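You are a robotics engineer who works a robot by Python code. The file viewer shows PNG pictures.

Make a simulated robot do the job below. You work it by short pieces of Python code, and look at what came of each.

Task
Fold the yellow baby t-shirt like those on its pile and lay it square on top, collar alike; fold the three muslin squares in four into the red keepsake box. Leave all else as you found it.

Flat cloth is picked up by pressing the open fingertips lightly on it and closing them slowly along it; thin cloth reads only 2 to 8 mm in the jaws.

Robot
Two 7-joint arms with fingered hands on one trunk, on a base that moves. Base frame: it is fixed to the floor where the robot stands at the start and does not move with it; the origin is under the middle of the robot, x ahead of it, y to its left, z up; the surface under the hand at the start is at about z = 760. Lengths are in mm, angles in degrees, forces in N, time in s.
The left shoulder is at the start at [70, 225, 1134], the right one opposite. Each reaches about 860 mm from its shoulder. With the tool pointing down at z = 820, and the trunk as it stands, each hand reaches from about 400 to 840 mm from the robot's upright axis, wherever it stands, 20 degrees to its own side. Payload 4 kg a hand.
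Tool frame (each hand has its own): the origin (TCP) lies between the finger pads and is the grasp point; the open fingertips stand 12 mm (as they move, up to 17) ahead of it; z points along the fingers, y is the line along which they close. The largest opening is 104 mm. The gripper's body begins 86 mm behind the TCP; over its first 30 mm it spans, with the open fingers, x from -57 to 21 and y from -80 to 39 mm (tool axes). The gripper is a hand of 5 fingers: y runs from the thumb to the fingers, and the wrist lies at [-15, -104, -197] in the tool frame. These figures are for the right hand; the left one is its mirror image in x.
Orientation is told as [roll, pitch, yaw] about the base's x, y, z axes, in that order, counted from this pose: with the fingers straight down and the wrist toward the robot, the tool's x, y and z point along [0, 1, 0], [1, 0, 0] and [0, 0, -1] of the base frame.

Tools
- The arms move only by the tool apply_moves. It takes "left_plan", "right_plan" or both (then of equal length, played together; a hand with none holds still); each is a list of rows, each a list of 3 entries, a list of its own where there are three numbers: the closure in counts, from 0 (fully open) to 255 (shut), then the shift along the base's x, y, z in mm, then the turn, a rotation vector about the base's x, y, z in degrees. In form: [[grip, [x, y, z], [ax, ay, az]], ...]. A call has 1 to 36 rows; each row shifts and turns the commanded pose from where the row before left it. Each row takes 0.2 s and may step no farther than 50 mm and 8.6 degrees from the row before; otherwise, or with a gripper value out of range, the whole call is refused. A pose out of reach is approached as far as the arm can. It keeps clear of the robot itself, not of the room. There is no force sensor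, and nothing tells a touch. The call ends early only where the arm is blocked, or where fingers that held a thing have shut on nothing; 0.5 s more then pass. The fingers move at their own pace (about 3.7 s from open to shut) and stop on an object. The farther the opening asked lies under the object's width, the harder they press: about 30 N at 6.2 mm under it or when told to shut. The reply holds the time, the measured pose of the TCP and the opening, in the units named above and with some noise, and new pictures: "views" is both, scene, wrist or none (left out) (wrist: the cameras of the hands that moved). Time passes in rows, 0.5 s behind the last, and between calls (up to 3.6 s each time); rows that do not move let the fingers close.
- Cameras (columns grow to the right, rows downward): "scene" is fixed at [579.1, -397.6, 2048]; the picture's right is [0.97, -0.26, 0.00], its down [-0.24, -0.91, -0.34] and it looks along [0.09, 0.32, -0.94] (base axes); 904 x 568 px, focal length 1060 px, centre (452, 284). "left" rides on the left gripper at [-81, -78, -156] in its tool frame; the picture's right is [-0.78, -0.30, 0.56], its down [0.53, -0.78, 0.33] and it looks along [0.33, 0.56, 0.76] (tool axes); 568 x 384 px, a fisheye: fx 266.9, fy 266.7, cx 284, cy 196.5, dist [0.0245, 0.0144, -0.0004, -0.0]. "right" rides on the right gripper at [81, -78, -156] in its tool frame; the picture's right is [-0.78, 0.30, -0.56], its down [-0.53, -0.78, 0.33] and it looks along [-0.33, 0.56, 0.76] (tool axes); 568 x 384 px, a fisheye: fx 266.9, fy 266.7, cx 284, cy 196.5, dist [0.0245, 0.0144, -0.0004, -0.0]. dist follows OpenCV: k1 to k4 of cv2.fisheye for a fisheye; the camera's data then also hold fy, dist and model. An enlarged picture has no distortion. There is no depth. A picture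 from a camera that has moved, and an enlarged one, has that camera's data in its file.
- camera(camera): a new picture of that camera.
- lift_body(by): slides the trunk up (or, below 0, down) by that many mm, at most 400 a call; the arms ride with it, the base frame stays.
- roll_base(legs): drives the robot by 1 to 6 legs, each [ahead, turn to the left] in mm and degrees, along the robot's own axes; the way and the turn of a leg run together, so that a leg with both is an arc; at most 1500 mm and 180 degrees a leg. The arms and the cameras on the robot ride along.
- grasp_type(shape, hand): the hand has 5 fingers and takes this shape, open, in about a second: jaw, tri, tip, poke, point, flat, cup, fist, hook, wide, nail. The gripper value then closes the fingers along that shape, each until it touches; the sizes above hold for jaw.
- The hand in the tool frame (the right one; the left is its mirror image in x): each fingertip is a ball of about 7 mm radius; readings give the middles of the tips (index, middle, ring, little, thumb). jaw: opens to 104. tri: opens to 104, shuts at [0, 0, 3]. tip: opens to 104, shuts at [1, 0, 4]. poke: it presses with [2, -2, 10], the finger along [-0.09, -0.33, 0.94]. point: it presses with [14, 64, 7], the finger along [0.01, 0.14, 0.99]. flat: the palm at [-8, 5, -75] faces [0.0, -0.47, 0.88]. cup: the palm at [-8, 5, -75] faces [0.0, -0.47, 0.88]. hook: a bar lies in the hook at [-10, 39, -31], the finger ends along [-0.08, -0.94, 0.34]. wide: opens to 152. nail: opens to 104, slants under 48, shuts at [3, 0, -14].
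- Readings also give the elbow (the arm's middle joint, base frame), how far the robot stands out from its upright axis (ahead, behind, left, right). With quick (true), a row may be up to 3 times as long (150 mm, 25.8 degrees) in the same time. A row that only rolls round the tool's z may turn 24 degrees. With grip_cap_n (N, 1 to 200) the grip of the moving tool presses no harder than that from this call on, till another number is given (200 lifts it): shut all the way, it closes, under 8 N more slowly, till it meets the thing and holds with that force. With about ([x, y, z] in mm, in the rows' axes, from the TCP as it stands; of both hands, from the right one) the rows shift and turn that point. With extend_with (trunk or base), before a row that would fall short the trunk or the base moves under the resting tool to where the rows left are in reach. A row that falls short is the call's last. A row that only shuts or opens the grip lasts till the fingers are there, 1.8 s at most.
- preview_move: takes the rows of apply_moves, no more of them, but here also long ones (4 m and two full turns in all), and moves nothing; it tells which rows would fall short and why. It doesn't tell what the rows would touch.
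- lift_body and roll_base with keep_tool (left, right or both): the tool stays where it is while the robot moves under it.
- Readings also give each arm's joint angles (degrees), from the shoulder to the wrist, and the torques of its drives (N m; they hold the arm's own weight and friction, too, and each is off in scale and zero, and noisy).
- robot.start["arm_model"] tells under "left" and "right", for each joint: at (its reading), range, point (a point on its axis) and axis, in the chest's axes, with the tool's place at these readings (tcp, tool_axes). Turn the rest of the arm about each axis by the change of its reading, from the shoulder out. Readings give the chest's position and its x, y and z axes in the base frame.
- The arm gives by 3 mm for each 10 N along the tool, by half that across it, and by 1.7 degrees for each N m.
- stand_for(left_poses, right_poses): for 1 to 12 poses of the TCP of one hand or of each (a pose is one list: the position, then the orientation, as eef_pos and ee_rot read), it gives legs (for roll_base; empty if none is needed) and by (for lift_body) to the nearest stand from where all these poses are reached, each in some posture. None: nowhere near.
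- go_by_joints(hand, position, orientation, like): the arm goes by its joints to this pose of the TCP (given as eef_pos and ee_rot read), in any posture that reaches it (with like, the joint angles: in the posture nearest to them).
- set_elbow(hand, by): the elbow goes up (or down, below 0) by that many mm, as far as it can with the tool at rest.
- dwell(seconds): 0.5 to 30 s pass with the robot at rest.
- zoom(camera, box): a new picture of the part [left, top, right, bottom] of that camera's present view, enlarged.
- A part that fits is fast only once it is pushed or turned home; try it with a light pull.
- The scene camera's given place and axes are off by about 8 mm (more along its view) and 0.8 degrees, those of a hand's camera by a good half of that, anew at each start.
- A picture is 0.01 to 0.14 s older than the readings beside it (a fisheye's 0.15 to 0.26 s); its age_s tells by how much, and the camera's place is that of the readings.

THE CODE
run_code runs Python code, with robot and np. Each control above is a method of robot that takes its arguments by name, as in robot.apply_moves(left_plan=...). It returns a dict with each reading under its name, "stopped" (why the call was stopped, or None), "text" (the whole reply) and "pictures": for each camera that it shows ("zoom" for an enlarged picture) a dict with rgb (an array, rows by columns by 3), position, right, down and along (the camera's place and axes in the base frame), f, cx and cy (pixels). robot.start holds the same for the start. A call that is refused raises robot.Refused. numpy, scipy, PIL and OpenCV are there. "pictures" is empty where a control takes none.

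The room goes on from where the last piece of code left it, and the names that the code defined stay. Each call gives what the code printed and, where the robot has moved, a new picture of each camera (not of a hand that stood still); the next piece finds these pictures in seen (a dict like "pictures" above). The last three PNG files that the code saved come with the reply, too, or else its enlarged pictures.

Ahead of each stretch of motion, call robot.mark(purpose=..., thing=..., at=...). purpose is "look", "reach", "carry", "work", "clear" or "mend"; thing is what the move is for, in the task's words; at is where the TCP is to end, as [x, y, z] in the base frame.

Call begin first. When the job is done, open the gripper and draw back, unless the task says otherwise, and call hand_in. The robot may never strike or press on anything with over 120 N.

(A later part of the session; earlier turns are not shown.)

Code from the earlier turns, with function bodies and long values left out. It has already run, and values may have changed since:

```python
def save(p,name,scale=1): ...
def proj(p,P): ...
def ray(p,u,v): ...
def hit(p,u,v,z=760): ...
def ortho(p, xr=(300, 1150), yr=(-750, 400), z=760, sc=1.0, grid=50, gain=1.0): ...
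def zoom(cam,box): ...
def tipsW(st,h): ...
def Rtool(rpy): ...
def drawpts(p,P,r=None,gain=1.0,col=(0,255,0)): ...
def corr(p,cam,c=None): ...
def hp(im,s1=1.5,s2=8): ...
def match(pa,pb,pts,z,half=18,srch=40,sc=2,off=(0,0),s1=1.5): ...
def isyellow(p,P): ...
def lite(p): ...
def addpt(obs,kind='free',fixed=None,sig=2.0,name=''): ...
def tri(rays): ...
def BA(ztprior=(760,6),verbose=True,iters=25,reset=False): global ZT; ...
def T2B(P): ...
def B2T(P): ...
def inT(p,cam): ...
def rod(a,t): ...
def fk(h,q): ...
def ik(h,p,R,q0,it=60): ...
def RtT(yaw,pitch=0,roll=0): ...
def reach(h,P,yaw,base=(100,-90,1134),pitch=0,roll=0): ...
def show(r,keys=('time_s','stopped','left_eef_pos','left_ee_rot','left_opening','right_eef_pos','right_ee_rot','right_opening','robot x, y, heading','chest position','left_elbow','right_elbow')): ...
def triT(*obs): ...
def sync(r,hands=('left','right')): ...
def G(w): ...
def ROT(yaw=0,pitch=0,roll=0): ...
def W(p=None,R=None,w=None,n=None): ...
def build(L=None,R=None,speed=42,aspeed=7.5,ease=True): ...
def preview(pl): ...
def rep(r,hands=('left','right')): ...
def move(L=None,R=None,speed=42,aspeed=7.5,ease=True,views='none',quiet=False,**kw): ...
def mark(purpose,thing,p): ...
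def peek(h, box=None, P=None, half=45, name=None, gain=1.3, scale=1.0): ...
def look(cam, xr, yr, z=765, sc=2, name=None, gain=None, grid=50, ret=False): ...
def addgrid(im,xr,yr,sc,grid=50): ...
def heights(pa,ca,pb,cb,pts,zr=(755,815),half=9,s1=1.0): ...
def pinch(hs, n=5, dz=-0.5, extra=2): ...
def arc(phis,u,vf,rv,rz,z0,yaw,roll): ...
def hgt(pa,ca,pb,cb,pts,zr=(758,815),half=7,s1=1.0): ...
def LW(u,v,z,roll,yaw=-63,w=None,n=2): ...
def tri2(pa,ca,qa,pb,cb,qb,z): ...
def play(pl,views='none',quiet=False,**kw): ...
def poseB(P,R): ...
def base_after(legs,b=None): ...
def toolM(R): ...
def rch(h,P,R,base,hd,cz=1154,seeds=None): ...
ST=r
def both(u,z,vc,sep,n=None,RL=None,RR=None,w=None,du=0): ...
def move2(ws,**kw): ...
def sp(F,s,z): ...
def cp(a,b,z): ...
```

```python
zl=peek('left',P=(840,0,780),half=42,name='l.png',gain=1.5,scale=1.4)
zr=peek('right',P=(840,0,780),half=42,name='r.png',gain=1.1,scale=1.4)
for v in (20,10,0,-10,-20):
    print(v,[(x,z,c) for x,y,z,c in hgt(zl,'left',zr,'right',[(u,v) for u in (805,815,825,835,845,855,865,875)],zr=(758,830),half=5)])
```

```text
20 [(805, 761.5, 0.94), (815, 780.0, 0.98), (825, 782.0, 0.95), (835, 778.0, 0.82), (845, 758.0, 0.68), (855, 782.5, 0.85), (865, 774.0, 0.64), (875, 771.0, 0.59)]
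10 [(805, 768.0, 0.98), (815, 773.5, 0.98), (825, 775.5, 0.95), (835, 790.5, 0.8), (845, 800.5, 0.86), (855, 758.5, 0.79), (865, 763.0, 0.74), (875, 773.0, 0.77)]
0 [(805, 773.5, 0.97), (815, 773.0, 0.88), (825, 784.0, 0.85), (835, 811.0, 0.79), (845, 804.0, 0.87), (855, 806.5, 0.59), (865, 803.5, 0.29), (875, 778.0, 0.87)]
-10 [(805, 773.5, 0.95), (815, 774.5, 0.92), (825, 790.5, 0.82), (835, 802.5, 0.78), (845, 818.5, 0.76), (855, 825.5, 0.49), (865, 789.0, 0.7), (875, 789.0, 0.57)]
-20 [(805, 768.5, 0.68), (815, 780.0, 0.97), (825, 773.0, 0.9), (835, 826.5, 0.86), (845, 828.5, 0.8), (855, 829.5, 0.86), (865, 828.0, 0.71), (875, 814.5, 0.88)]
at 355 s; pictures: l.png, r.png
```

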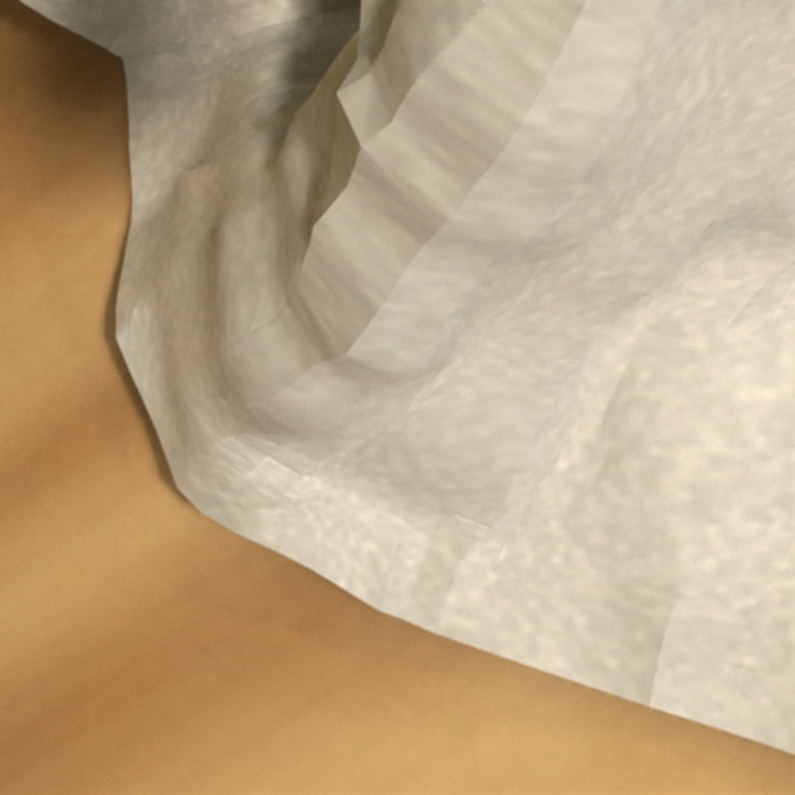

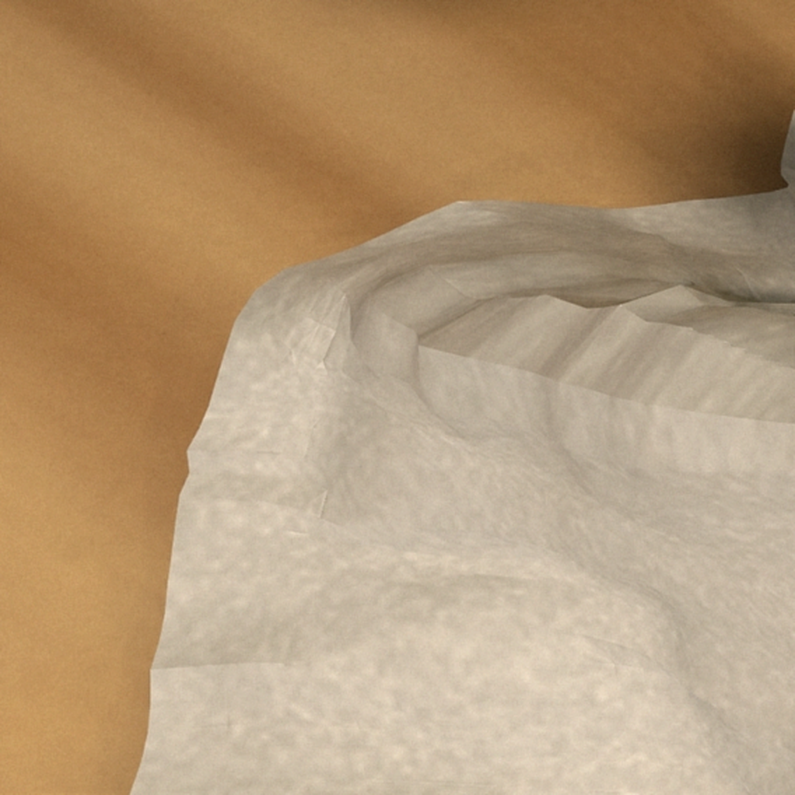

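```python
mark('mend','white muslin square',(843,5,786))
r=move(L=[W((865,58,845),(-5,0),w=42,n=5),W((848,20,822),(4,0),n=3),W((843,6,800),(7,0),n=2),W(n=1)])
zl=peek('left',P=(843,5,790),half=60,name='l.png',gain=1.5,scale=1.3)
zr=peek('right',P=(843,5,790),half=50,name='r.png',gain=1.1,scale=1.3)
```

```text
t 357.2 left [843.9   5.8 798.6] err [ 0.9 -0.2 -1.4] [ 0.2  0.2 -0.1] open 40.3 elbowT [ 648.  302. 1040.] chestz 1153.1
    q [70.3, 2.3, -94.7, 84.9, 33.6, -80.7, 88.8] tq [16.2, -2.33, 6.07, 1.86, -0.59, 0.14, 0.1] 
    tips [[-5.7, 28.0, 4.9], [10.7, 28.1, 3.8], [28.3, 28.7, -0.5], [42.9, 31.1, -11.5], [-0.5, -29.3, 2.6]]
at 357 s; pictures: scene, left, l.png, r.png
```

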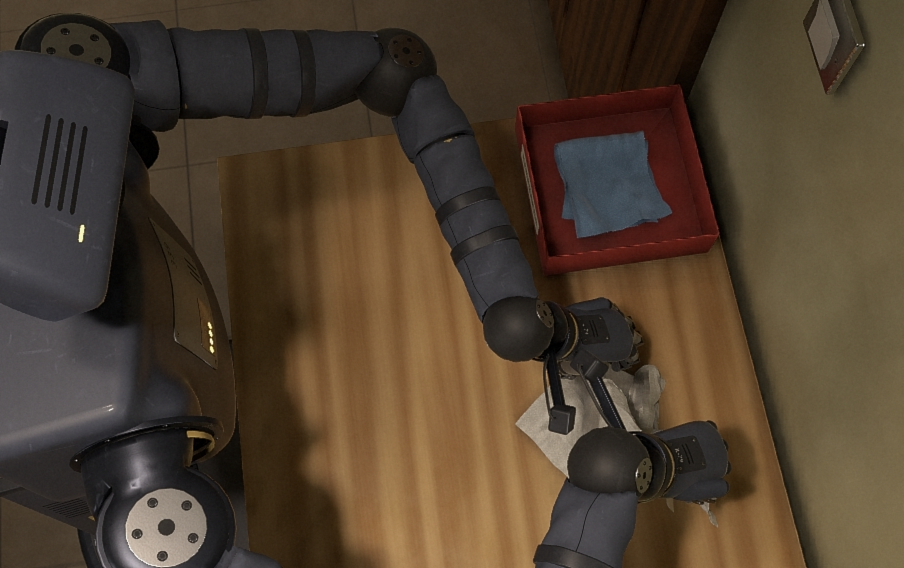

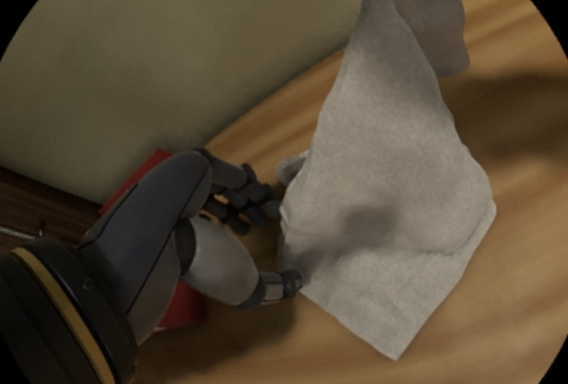

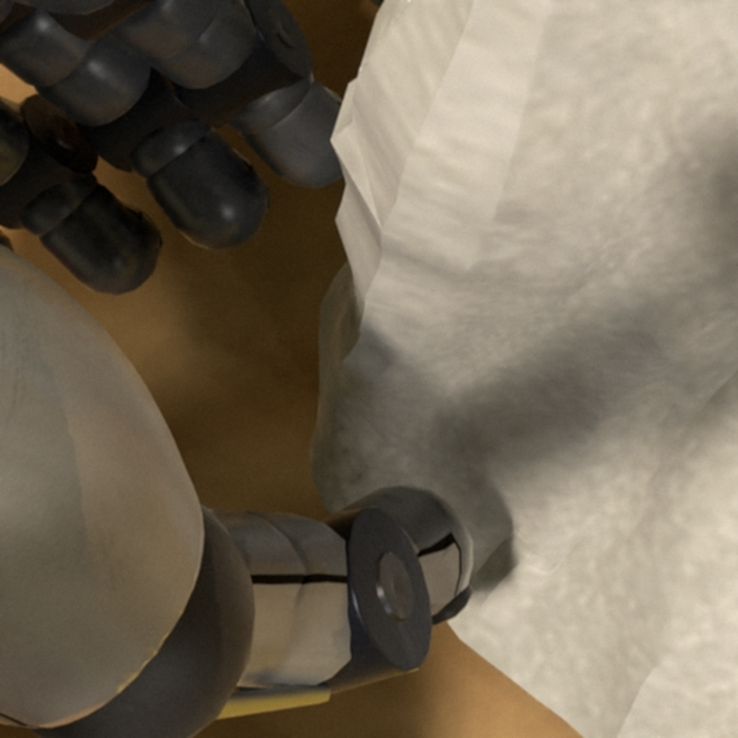

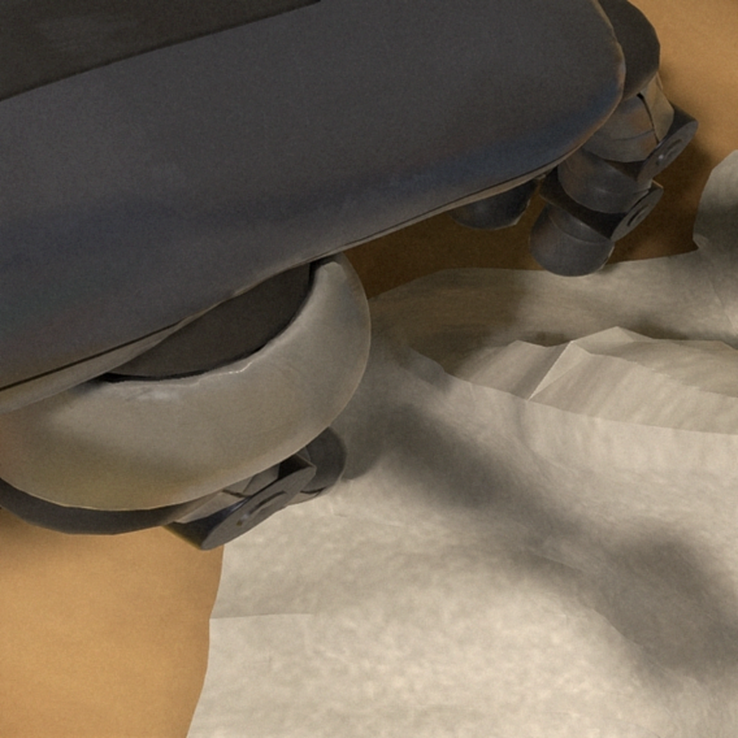

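```python
r=move(L=[W((843,1,786),n=2)],quiet=True)
r=move(L=[W(w=0,n=1)],quiet=True)
print(ST['left_opening'],ST['left_fingertips'])
r=move(L=[W((846,18,806),(4,0),n=3),W(n=1)])
zl=peek('left',P=(846,18,800),half=80,name='l.png',gain=1.5,scale=1.3)
zr=peek('right',P=(846,10,800),half=60,name='r.png',gain=1.1,scale=1.3)
```

```text
0.0 [[-5.5, 3.1, 3.7], [14.1, 2.2, 3.7], [29.1, 0.0, -0.5], [43.0, 1.8, -12.0], [-0.4, -9.2, 4.5]]
t 361.3 left [846.5  17.4 805.3] err [ 0.5 -0.6 -0.7] [0.2 0.2 0. ] open 0.0 elbowT [ 648.  318. 1044.] chestz 1153.1
    q [70.9, 5.1, -94.0, 87.3, 34.1, -79.0, 85.5] tq [16.69, -1.84, 6.06, 1.72, -0.45, 0.11, 0.11] 
    tips [[-5.5, 3.1, 3.7], [12.5, 2.3, 4.8], [29.1, 0.0, -0.5], [43.0, 1.8, -12.0], [-0.4, -9.2, 4.5]]
at 361 s; pictures: scene, left, l.png, r.png
```

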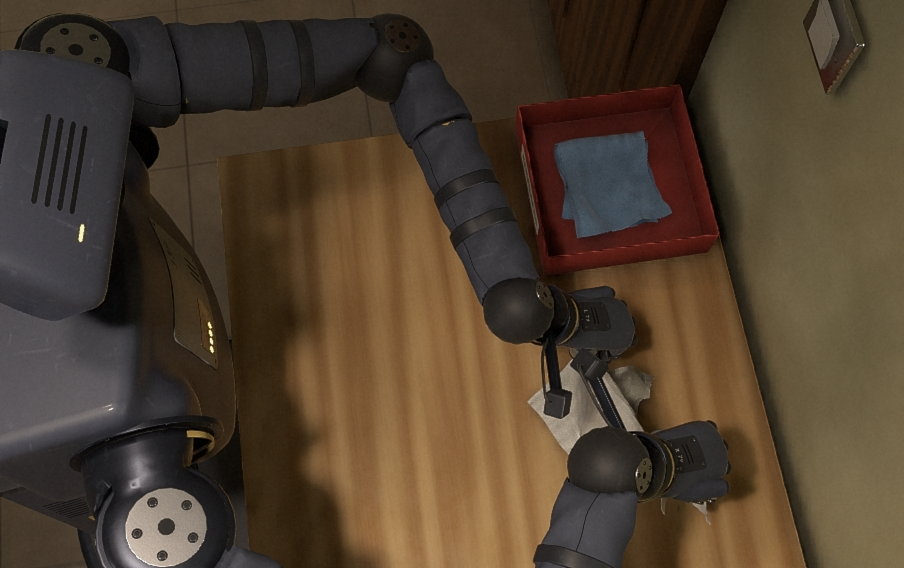

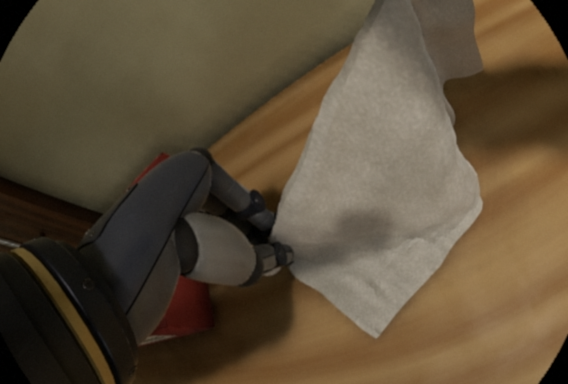

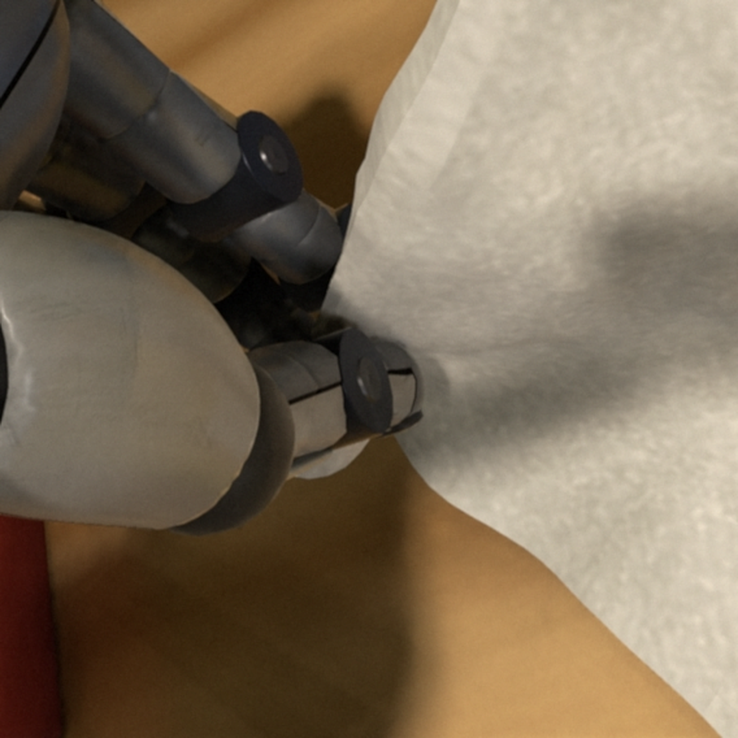

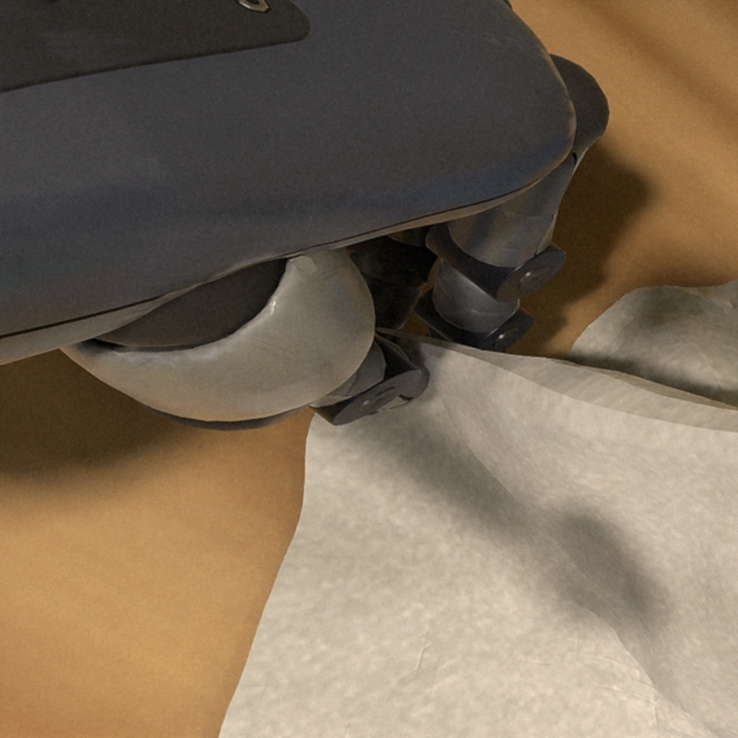

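```python
mark('work','white muslin square',(885,53,908))
r=move(L=[W((852,28,824),(-3,0),n=1.5),W((866,44,862),(-10,0),n=2),W((885,53,908),(-12,0),n=2),W(n=1)],
       R=[W(R=(10,0)),W(R=(12,0)),W(),W()])
zl=peek('left',P=(885,-60,830),half=130,name='l.png',gain=1.5,scale=1.4)
zr=peek('right',P=(885,-10,830),half=130,name='r.png',gain=1.1,scale=1.4)
zs=peek('scene',P=(885,-36,830),half=110,name='s.png',gain=1.4,scale=1.1)
```

```text
t 362.9 left [885.6  52.  907.5] err [ 0.6 -1.  -0.5] [-0.1  0.2  0.3] open 0.0 elbowT [ 651.  368. 1107.] chestz 1152.6
    q [81.8, 13.6, -87.8, 89.6, 50.2, -70.5, 61.6] tq [17.95, -0.75, 6.55, 0.2, -0.51, 0.19, 0.15] 
    tips [[-5.5, 3.1, 3.7], [12.5, 2.3, 4.8], [29.1, 0.0, -0.5], [43.0, 1.8, -12.0], [-0.4, -9.2, 4.5]]
t 362.9 right [ 885.3 -138.7  907.3] err [ 0.3  0.  -0.7] [ 0.1  0.1 -0.1] open 0.0 elbowT [ 614. -434. 1113.] chestz 1152.6
    q [76.2, 61.2, -81.9, 113.4, 53.0, -65.3, 54.9] tq [14.57, 2.38, 9.74, -0.47, -0.69, 0.08, -0.17] 
    tips [[6.6, 1.5, 2.7], [-13.6, 1.2, 2.6], [-27.4, 0.0, 1.4], [-41.9, 1.5, -11.5], [-1.0, -6.3, 1.3]]
at 364 s; pictures: scene, right, left, l.png, r.png, s.png
```

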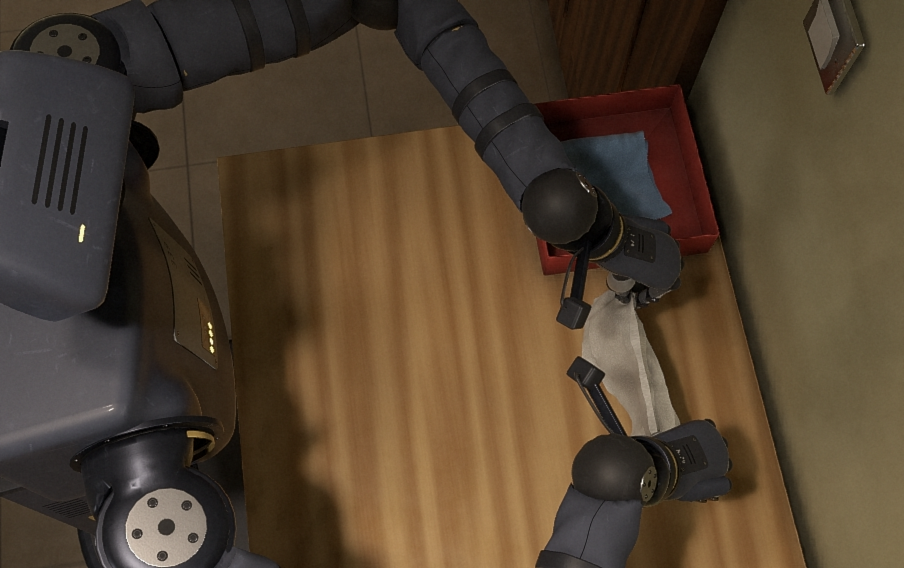

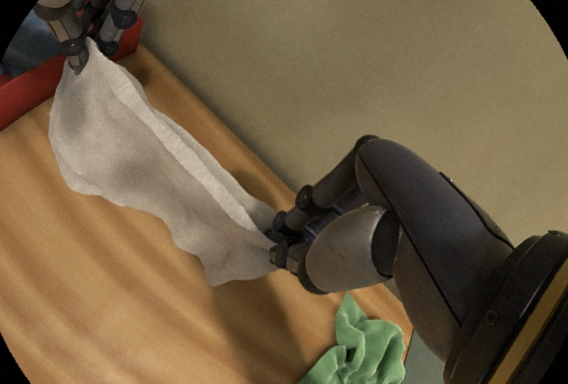

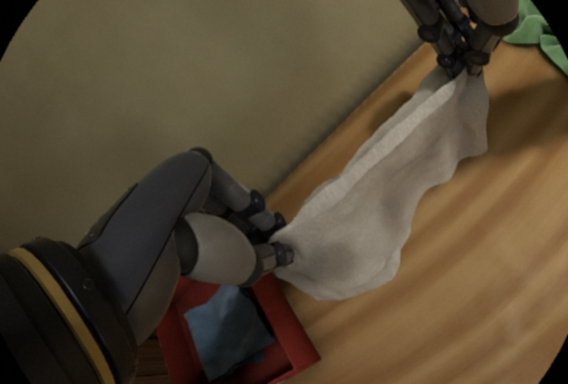

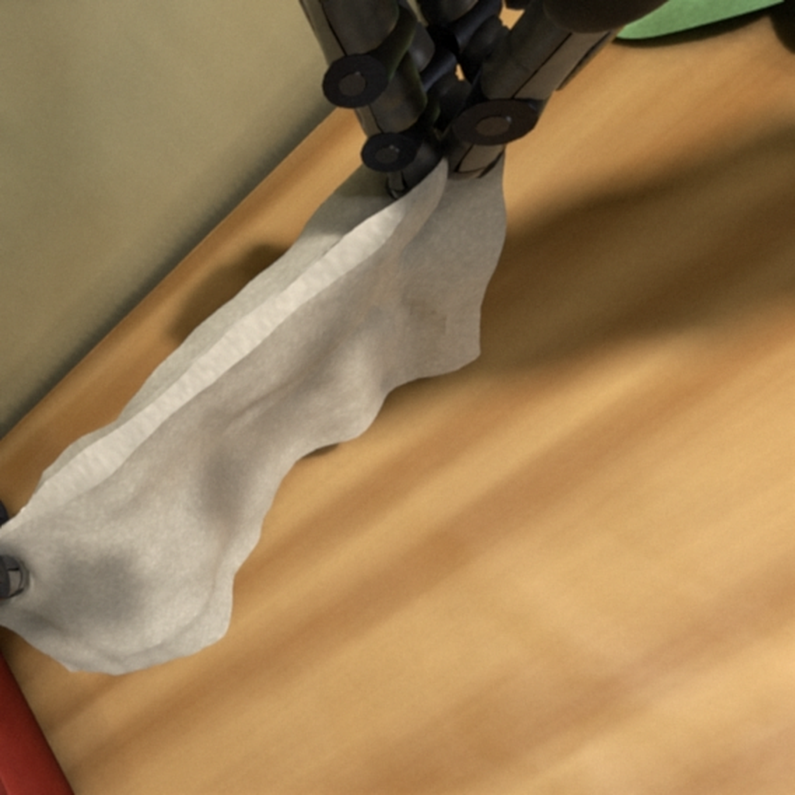

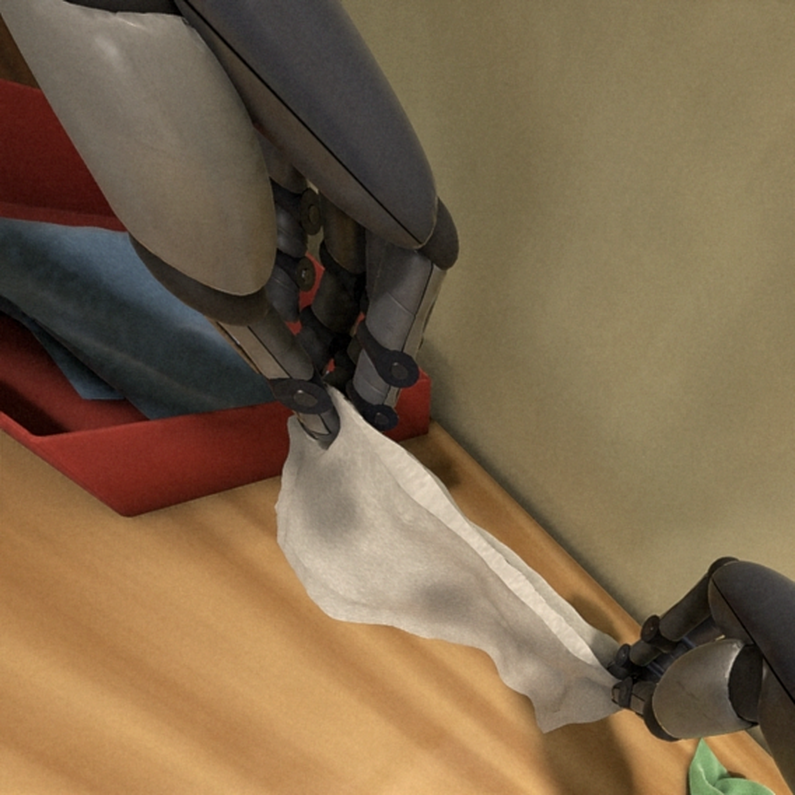

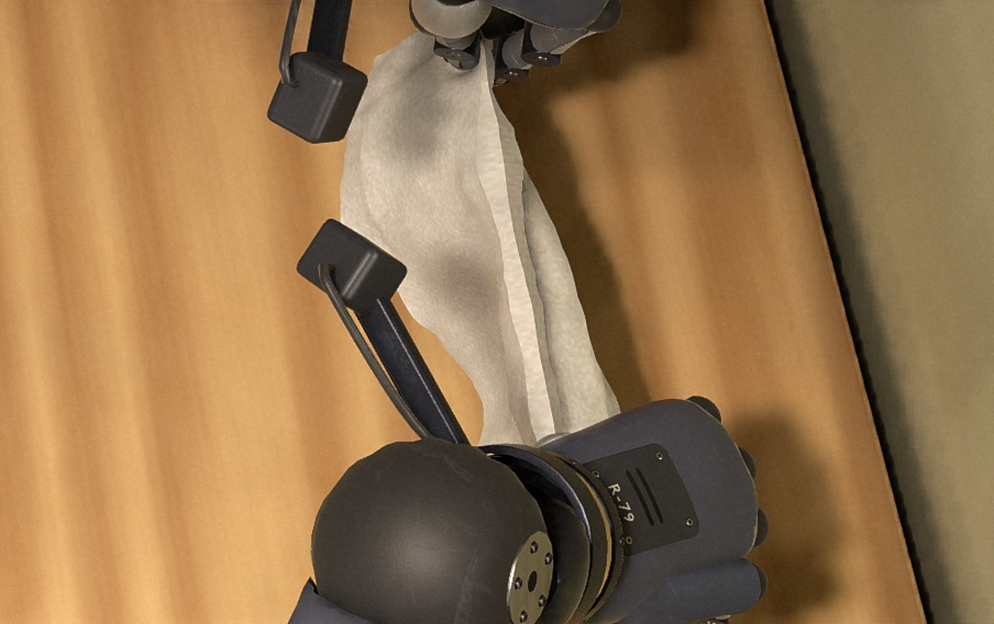

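```python
mark('work','white muslin square',(725,53,781))
ws=[both(868,884,-43,193),both(828,862,-43,193),both(782,832,-43,193),both(745,800,-43,193),both(725,781,-43,193),(W(n=1),W(n=1))]
pl=build(*zip(*ws),speed=32)
t=robot.preview_move(**{h+'_plan':v['rows'] for h,v in pl.items()})['text']; print(t[:100])
if t.startswith('every'):
    r=play(pl)
    look('left',(670,900),(-200,120),765,2.8,'l.png',gain=1.3); look('right',(670,900),(-200,120),765,2.8,'r.png'); look('scene',(670,900),(-200,120),765,2.8,'s.png')
```

```text
every row is in reach
left fingertips at the last pose, as now bent (base frame): [[728.0, -38.0, 77
t 366.0 left [725.7  53.  781.5] err [ 0.7 -0.5  0.5] [ 0.   0.1 -0.1] open 0.0 elbowT [ 614.  397. 1025.] chestz 1153.3
    q [66.8, 19.6, -100.8, 114.9, 25.1, -77.9, 85.1] tq [12.64, -0.56, 4.6, 2.16, -0.18, -0.19, 0.0] 
    tips [[-5.5, 3.1, 3.7], [12.5, 2.3, 4.8], [29.1, 0.0, -0.5], [43.0, 1.8, -12.0], [-0.4, -9.2, 4.5]]
t 366.0 right [ 725.1 -139.2  780.6] err [ 0.1  0.3 -0.4] [ 0.1  0.1 -0.1] open 0.0 elbowT [ 554. -464. 1070.] chestz 1153.3
    q [52.6, 69.0, -91.1, 134.9, 16.3, -64.3, 80.9] tq [9.16, 5.31, 6.76, 1.32, -0.6, -0.27, -0.24] 
    tips [[6.6, 1.5, 2.7], [-13.6, 1.2, 2.6], [-27.4, 0.0, 1.4], [-41.9, 1.5, -11.5], [-1.0, -6.3, 1.3]]
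at 366 s; pictures: scene, right, left, l.png, r.png, s.png
```

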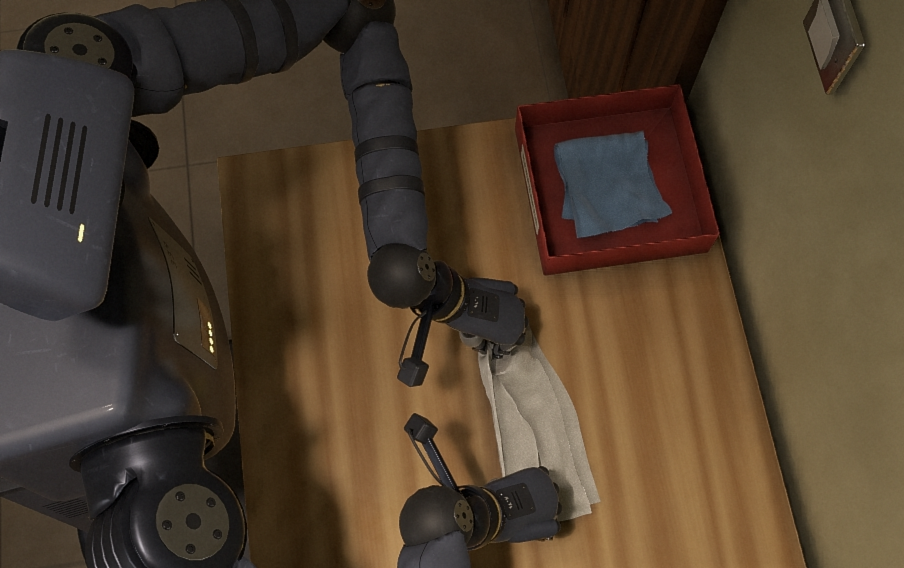

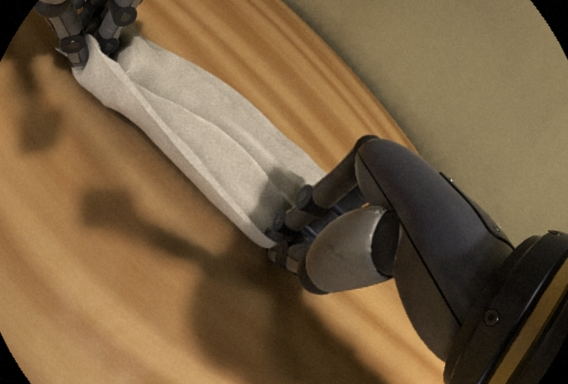

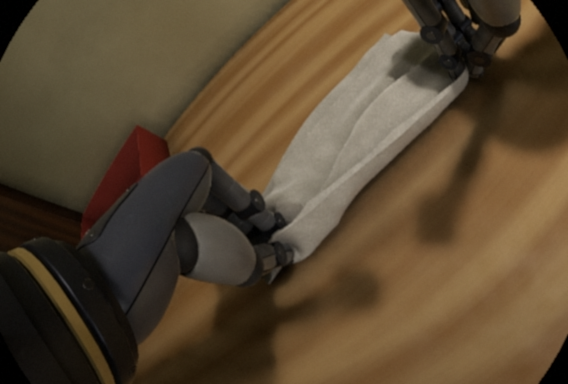

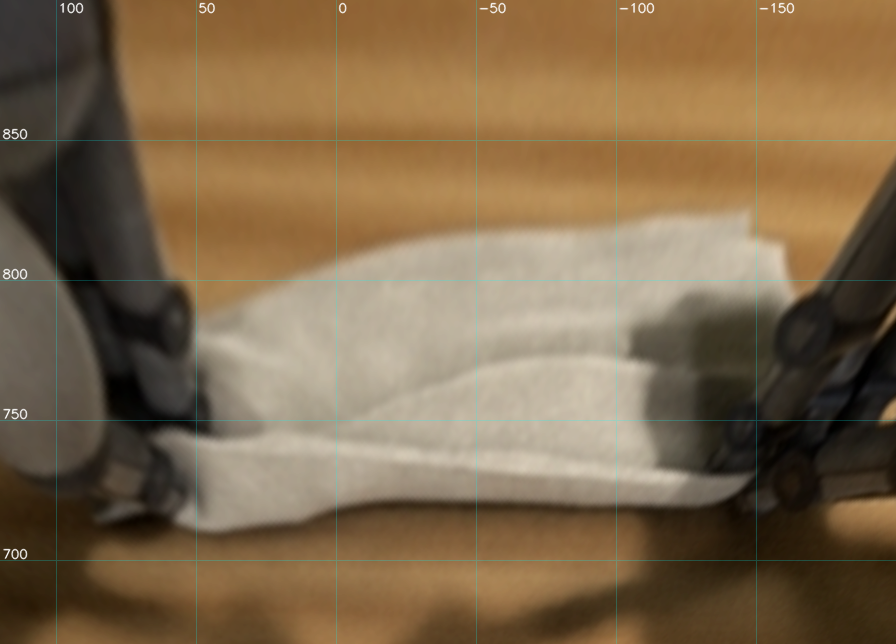

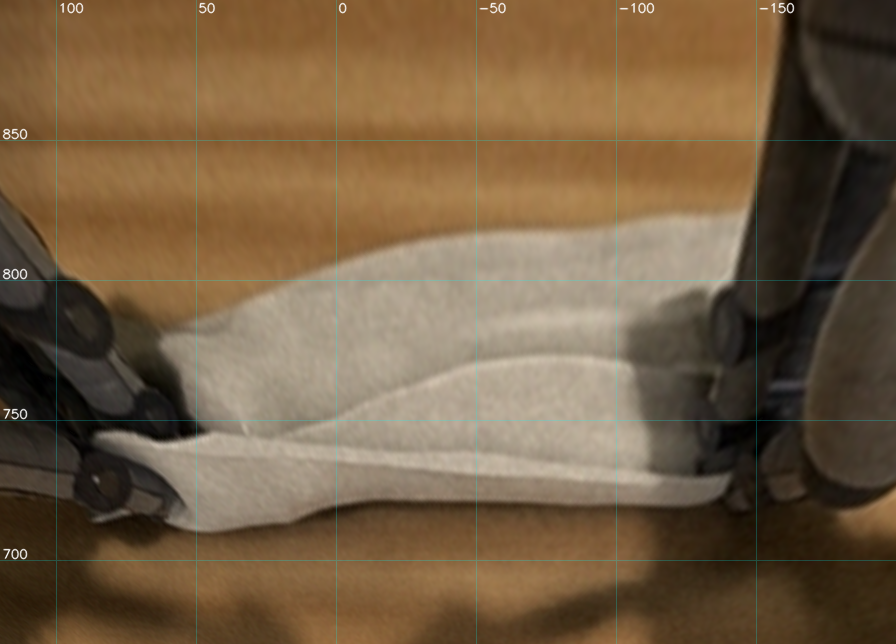

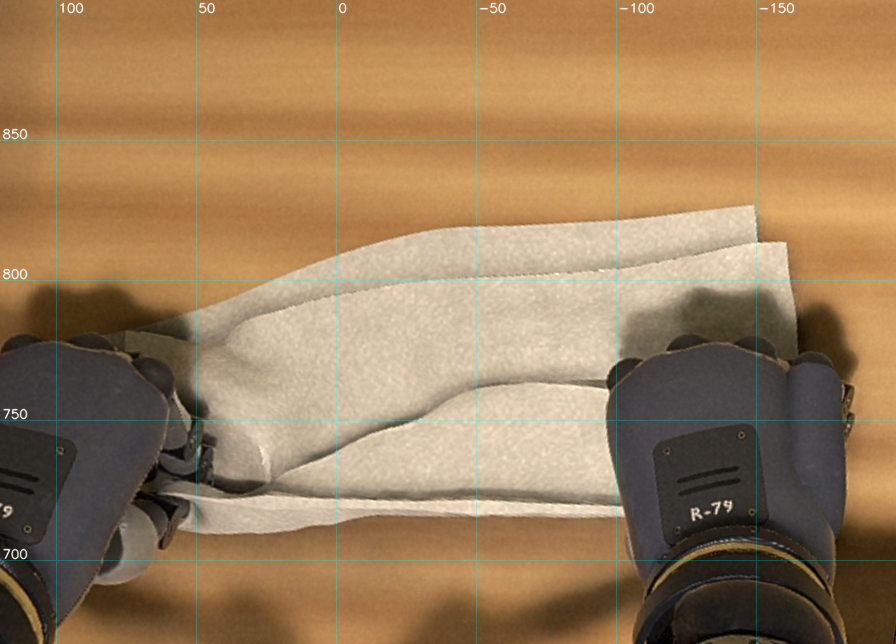

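```python
mark('clear','white muslin square',(745,75,845))
r=move(L=[W((725,54,779),w=30,n=1)],R=[W((725,-139.5,777.5),n=1)],quiet=True)
r=move(L=[W(w=30,n=2)],quiet=True)
print(ST['left_opening'])
r=move(L=[W((725,58,812),n=2),W((765,105,850),(-25,0),n=3),W(n=1)])
look('left',(660,890),(-180,140),765,2.8,'l.png',gain=1.3); look('right',(660,890),(-180,140),765,2.8,'r.png'); look('scene',(660,890),(-180,140),765,2.8,'s.png')
```

```text
30.7
t 368.6 left [765.6 104.8 849.4] err [ 0.6 -0.2 -0.6] [0.1 0.  0.1] open 30.7 elbowT [ 599.  459. 1088.] chestz 1153.2
    q [77.4, 31.7, -96.4, 117.2, 41.6, -63.8, 63.5] tq [14.75, 0.1, 6.38, 2.1, -0.4, 0.42, 0.12] 
    tips [[-5.6, 22.7, 4.8], [10.7, 22.5, 3.9], [27.0, 21.9, -0.4], [43.0, 24.8, -13.1], [0.1, -22.9, 3.2]]
at 369 s; pictures: scene, right, left, l.png, r.png, s.png
```

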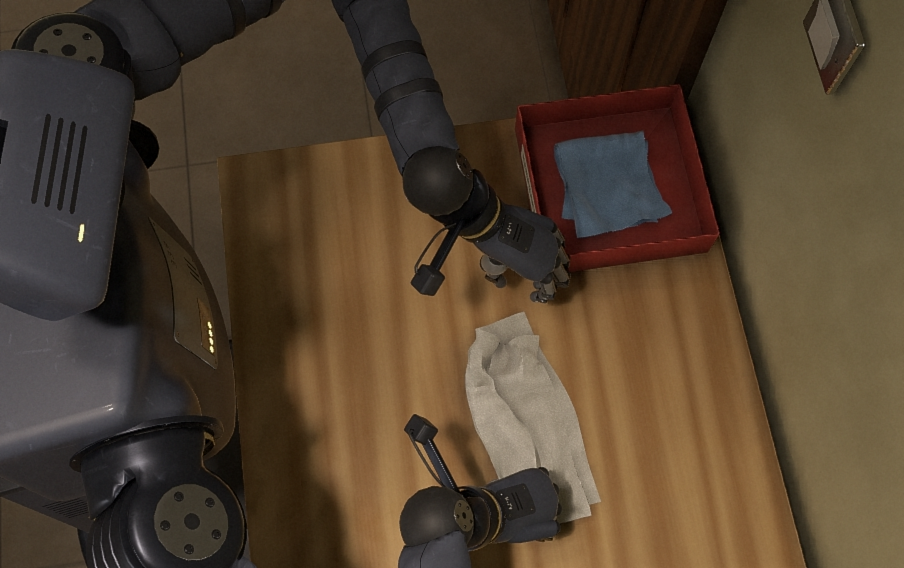

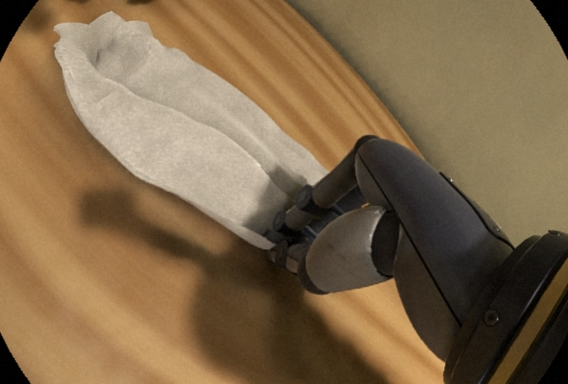

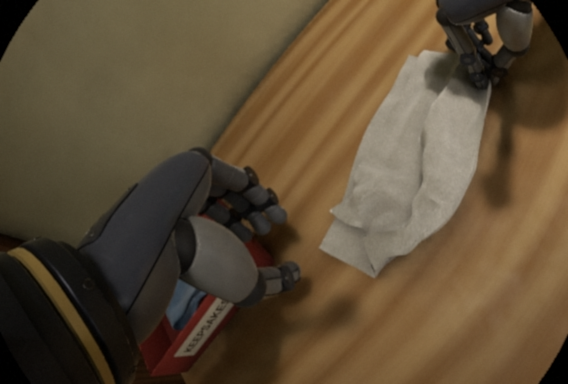

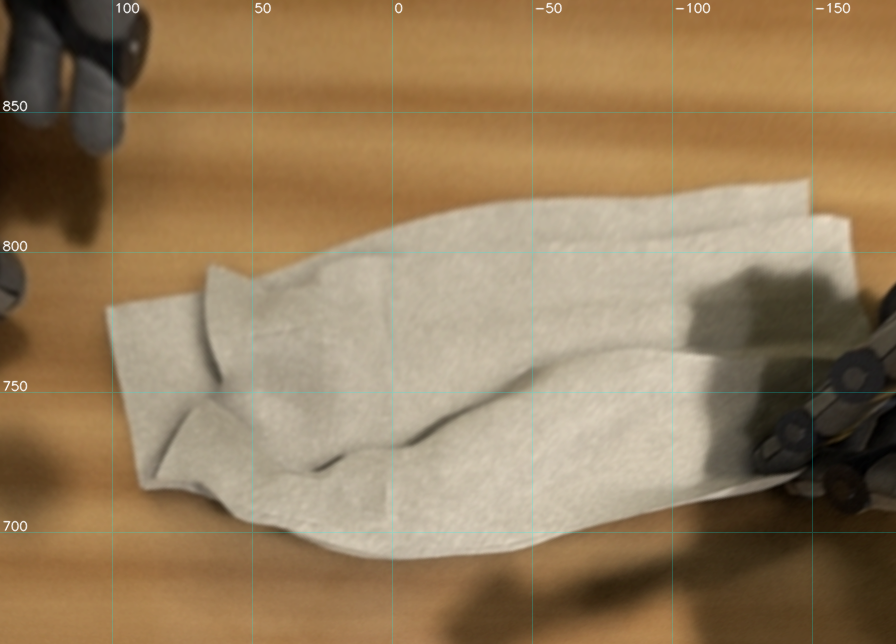

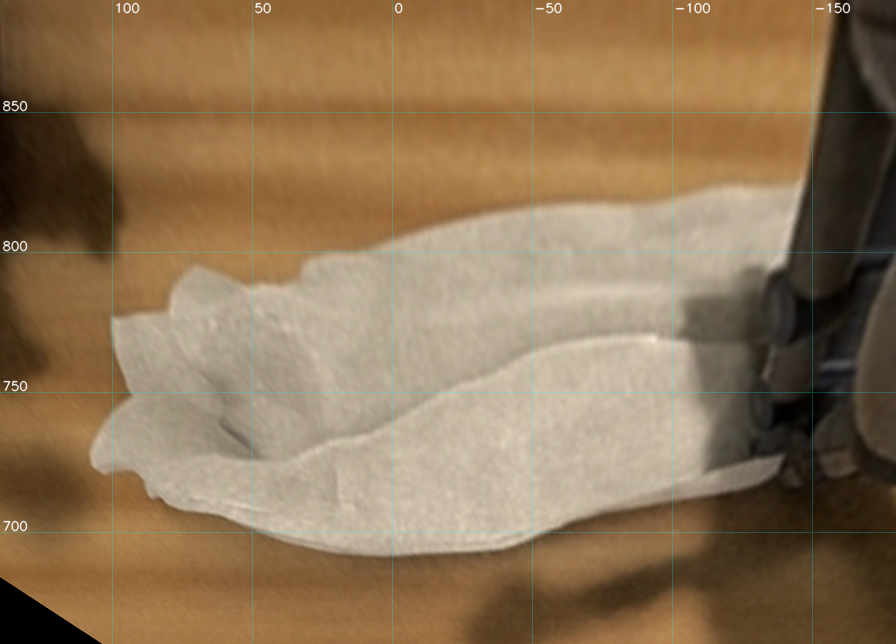

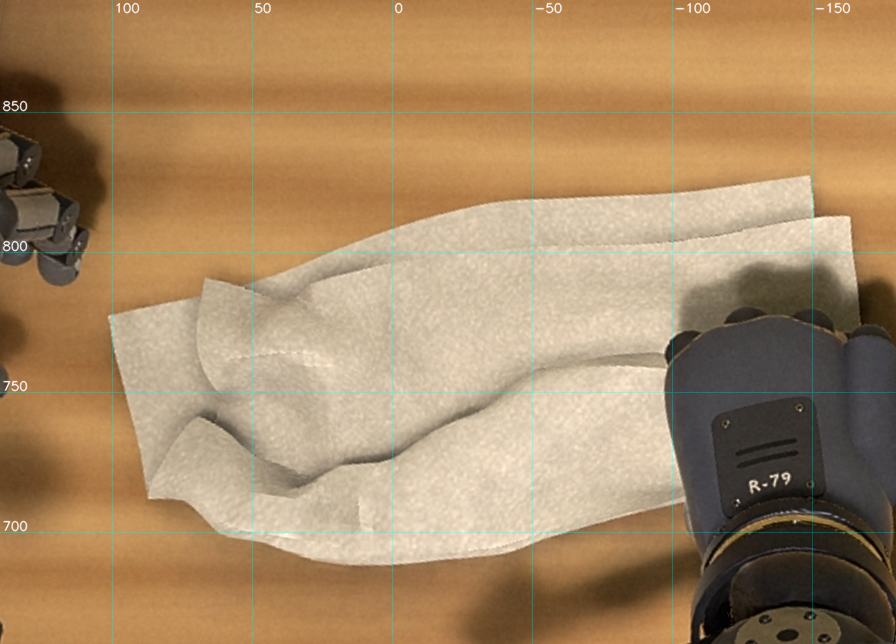

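```python
zl=peek('left',P=(750,0,775),half=85,name='l.png',gain=1.5,scale=1.6)
zr=peek('right',P=(750,20,775),half=85,name='r.png',gain=1.1,scale=1.6)
zs=peek('scene',P=(750,10,775),half=70,name='s.png',gain=1.4,scale=1.3)
for v in (85,70,55,40,20,0,-30,-60):
    print(v,[(x,z,c) for x,y,z,c in hgt(zl,'left',zs,'scene',[(u,v) for u in range(700,801,12)],zr=(758,815),half=5) if c>0.45])
```

```text
85 [(712, 771.0, 0.58), (724, 763.0, 0.74), (736, 811.5, 0.76), (748, 814.5, 0.52), (772, 773.5, 0.64), (784, 769.0, 0.97), (796, 802.0, 1.0)]
70 [(700, 798.5, 0.77), (712, 783.5, 0.78), (736, 766.5, 0.53), (748, 779.5, 0.64), (760, 778.5, 0.54), (772, 779.0, 0.57), (784, 771.5, 0.63), (796, 764.5, 0.64)]
55 [(700, 791.0, 0.91), (712, 787.5, 0.72), (736, 773.5, 0.7), (748, 772.0, 0.72), (760, 780.0, 0.55), (772, 779.0, 0.49), (784, 770.5, 0.87), (796, 771.0, 0.76)]
40 [(700, 792.0, 0.89), (712, 791.0, 0.48), (724, 766.5, 0.79), (736, 762.5, 0.59), (748, 765.5, 0.49), (760, 804.0, 0.5), (772, 775.5, 0.57), (784, 769.5, 0.87), (796, 764.0, 0.98)]
20 [(700, 786.5, 0.65), (712, 782.5, 0.84), (724, 767.5, 0.82), (736, 769.0, 0.67), (748, 777.0, 0.55), (760, 782.5, 0.71), (772, 814.5, 0.69), (784, 809.0, 0.66), (796, 773.5, 0.92)]
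0 [(700, 785.0, 0.89), (712, 787.0, 0.86), (724, 780.0, 0.86), (736, 764.0, 0.9), (748, 764.0, 0.8), (760, 764.5, 0.53), (772, 765.0, 0.62), (784, 803.5, 0.86), (796, 798.0, 0.78)]
-30 [(700, 758.0, 0.75), (724, 784.5, 0.56), (736, 785.5, 0.99), (748, 773.0, 0.97), (760, 765.5, 0.77), (772, 766.0, 0.87), (784, 763.5, 0.83), (796, 762.0, 0.92)]
-60 [(700, 773.0, 0.98), (712, 772.0, 0.78), (724, 773.5, 0.67), (736, 781.5, 0.69), (748, 785.0, 0.51), (760, 771.5, 0.93), (772, 771.0, 0.69), (796, 767.0, 0.84)]
at 369 s; pictures: l.png, r.png, s.png
```

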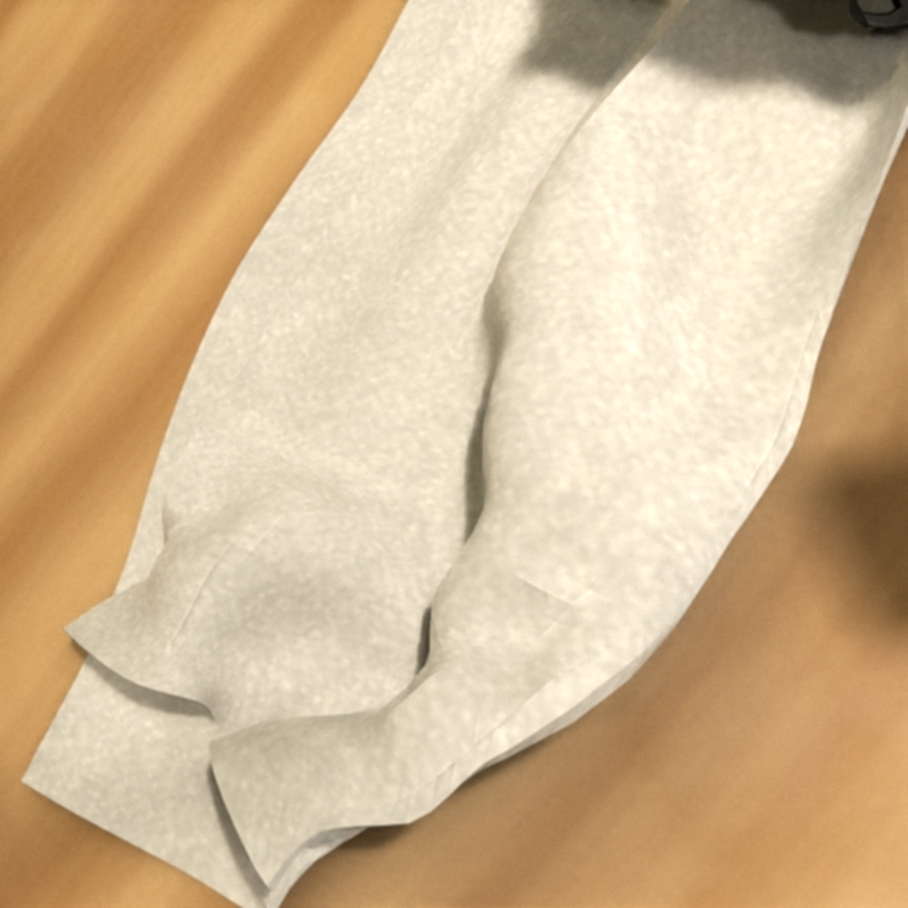

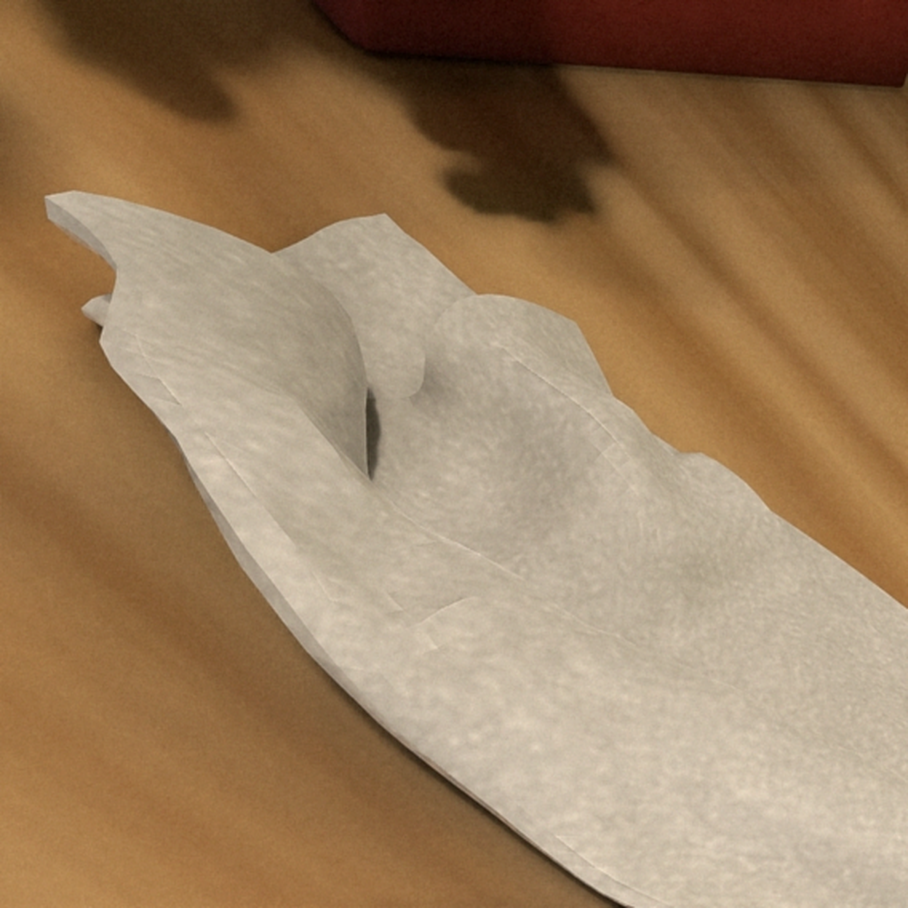

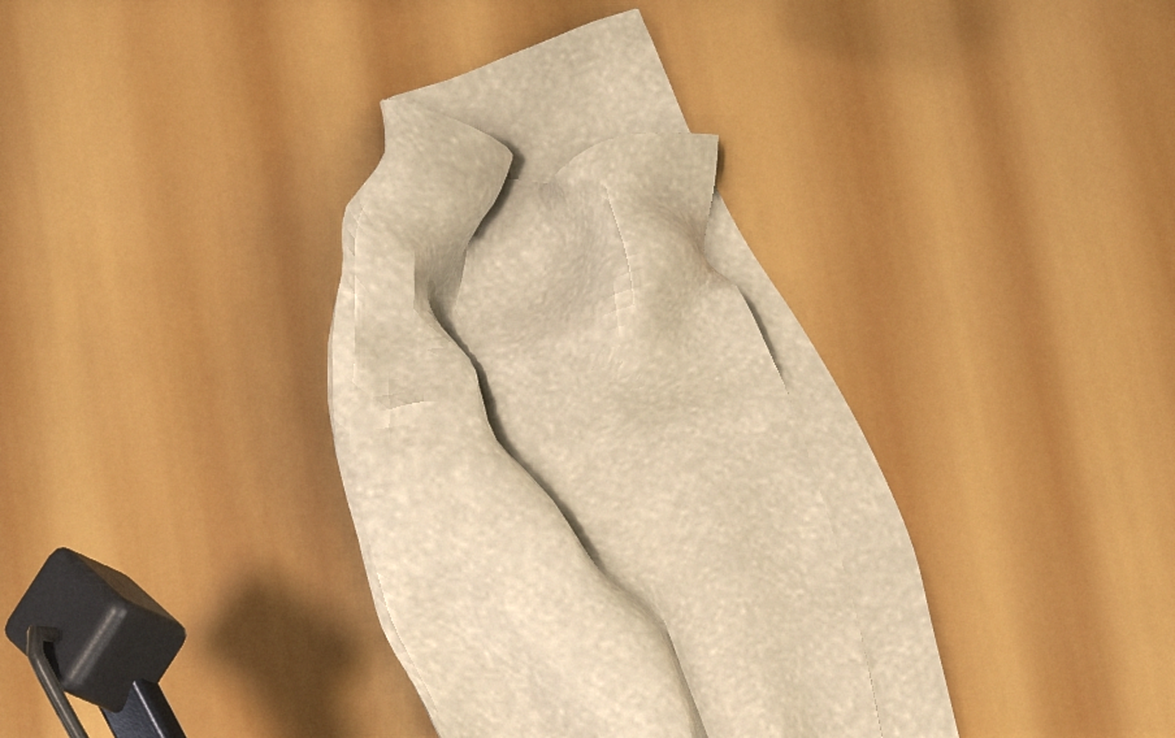

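```python
b=(306,33);hd=8.3
for P,R in [((735,30,775),(25,-20)),((655,55,775),(25,-20)),((665,-20,775),(25,-20)),((690,-120,775),(25,-20)),((715,55,775),(25,-20)),((655,55,775),(45,-10)),((665,-20,775),(45,-10))]:
    print(P,R,rch('right',P,R,b,hd))
for P,R in [((780,35,775),(-80,-8)),((780,75,775),(-80,0)),((840,60,775),(-80,0))]:
    print(P,R,rch('left',P,R,b,hd))
print(triT(('left',zl,(67/1.6,630/1.6)),('scene',zs,(718/1.3,136/1.3))))
print(triT(('left',zl,(23/1.6,779/1.6)),('scene',zs,(637/1.3,9/1.3))))
print(triT(('left',zl,(270/1.6,890/1.6)),('right',zr,(47/1.6,197/1.6)),('scene',zs,(384/1.3,101/1.3))))
print(triT(('left',zl,(211/1.6,745/1.6)),('scene',zs,(511/1.3,152/1.3))))
print(triT(('left',zl,(232/1.6,545/1.6)),('scene',zs,(632/1.3,300/1.3))))
```

```text
(735, 30, 775) (25, -20) (0.3, 320)
(655, 55, 775) (25, -20) (0.0, 294)
(665, -20, 775) (25, -20) (0.0, 267)
(690, -120, 775) (25, -20) (0.0, 269)
(715, 55, 775) (25, -20) (0.0, 320)
(655, 55, 775) (45, -10) (0.0, 289)
(665, -20, 775) (45, -10) (0.0, 271)
(780, 35, 775) (-80, -8) (0.0, 484)
(780, 75, 775) (-80, 0) (0.2, 478)
(840, 60, 775) (-80, 0) (0.0, 536)
(array([790.5,  64.7, 771.7]), array([0.6, 0.6]))
(array([777.2, 100.2, 769.5]), array([0.9, 0.9]))
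(array([712.2,  81.2, 786.4]), array([1.3, 0.4, 1.4]))
(array([740.8,  65.9, 779.9]), array([1.2, 1.2]))
(array([763.6,  26.5, 779.4]), array([2., 2.]))
at 369 s; pictures: none, as the robot has not moved
```

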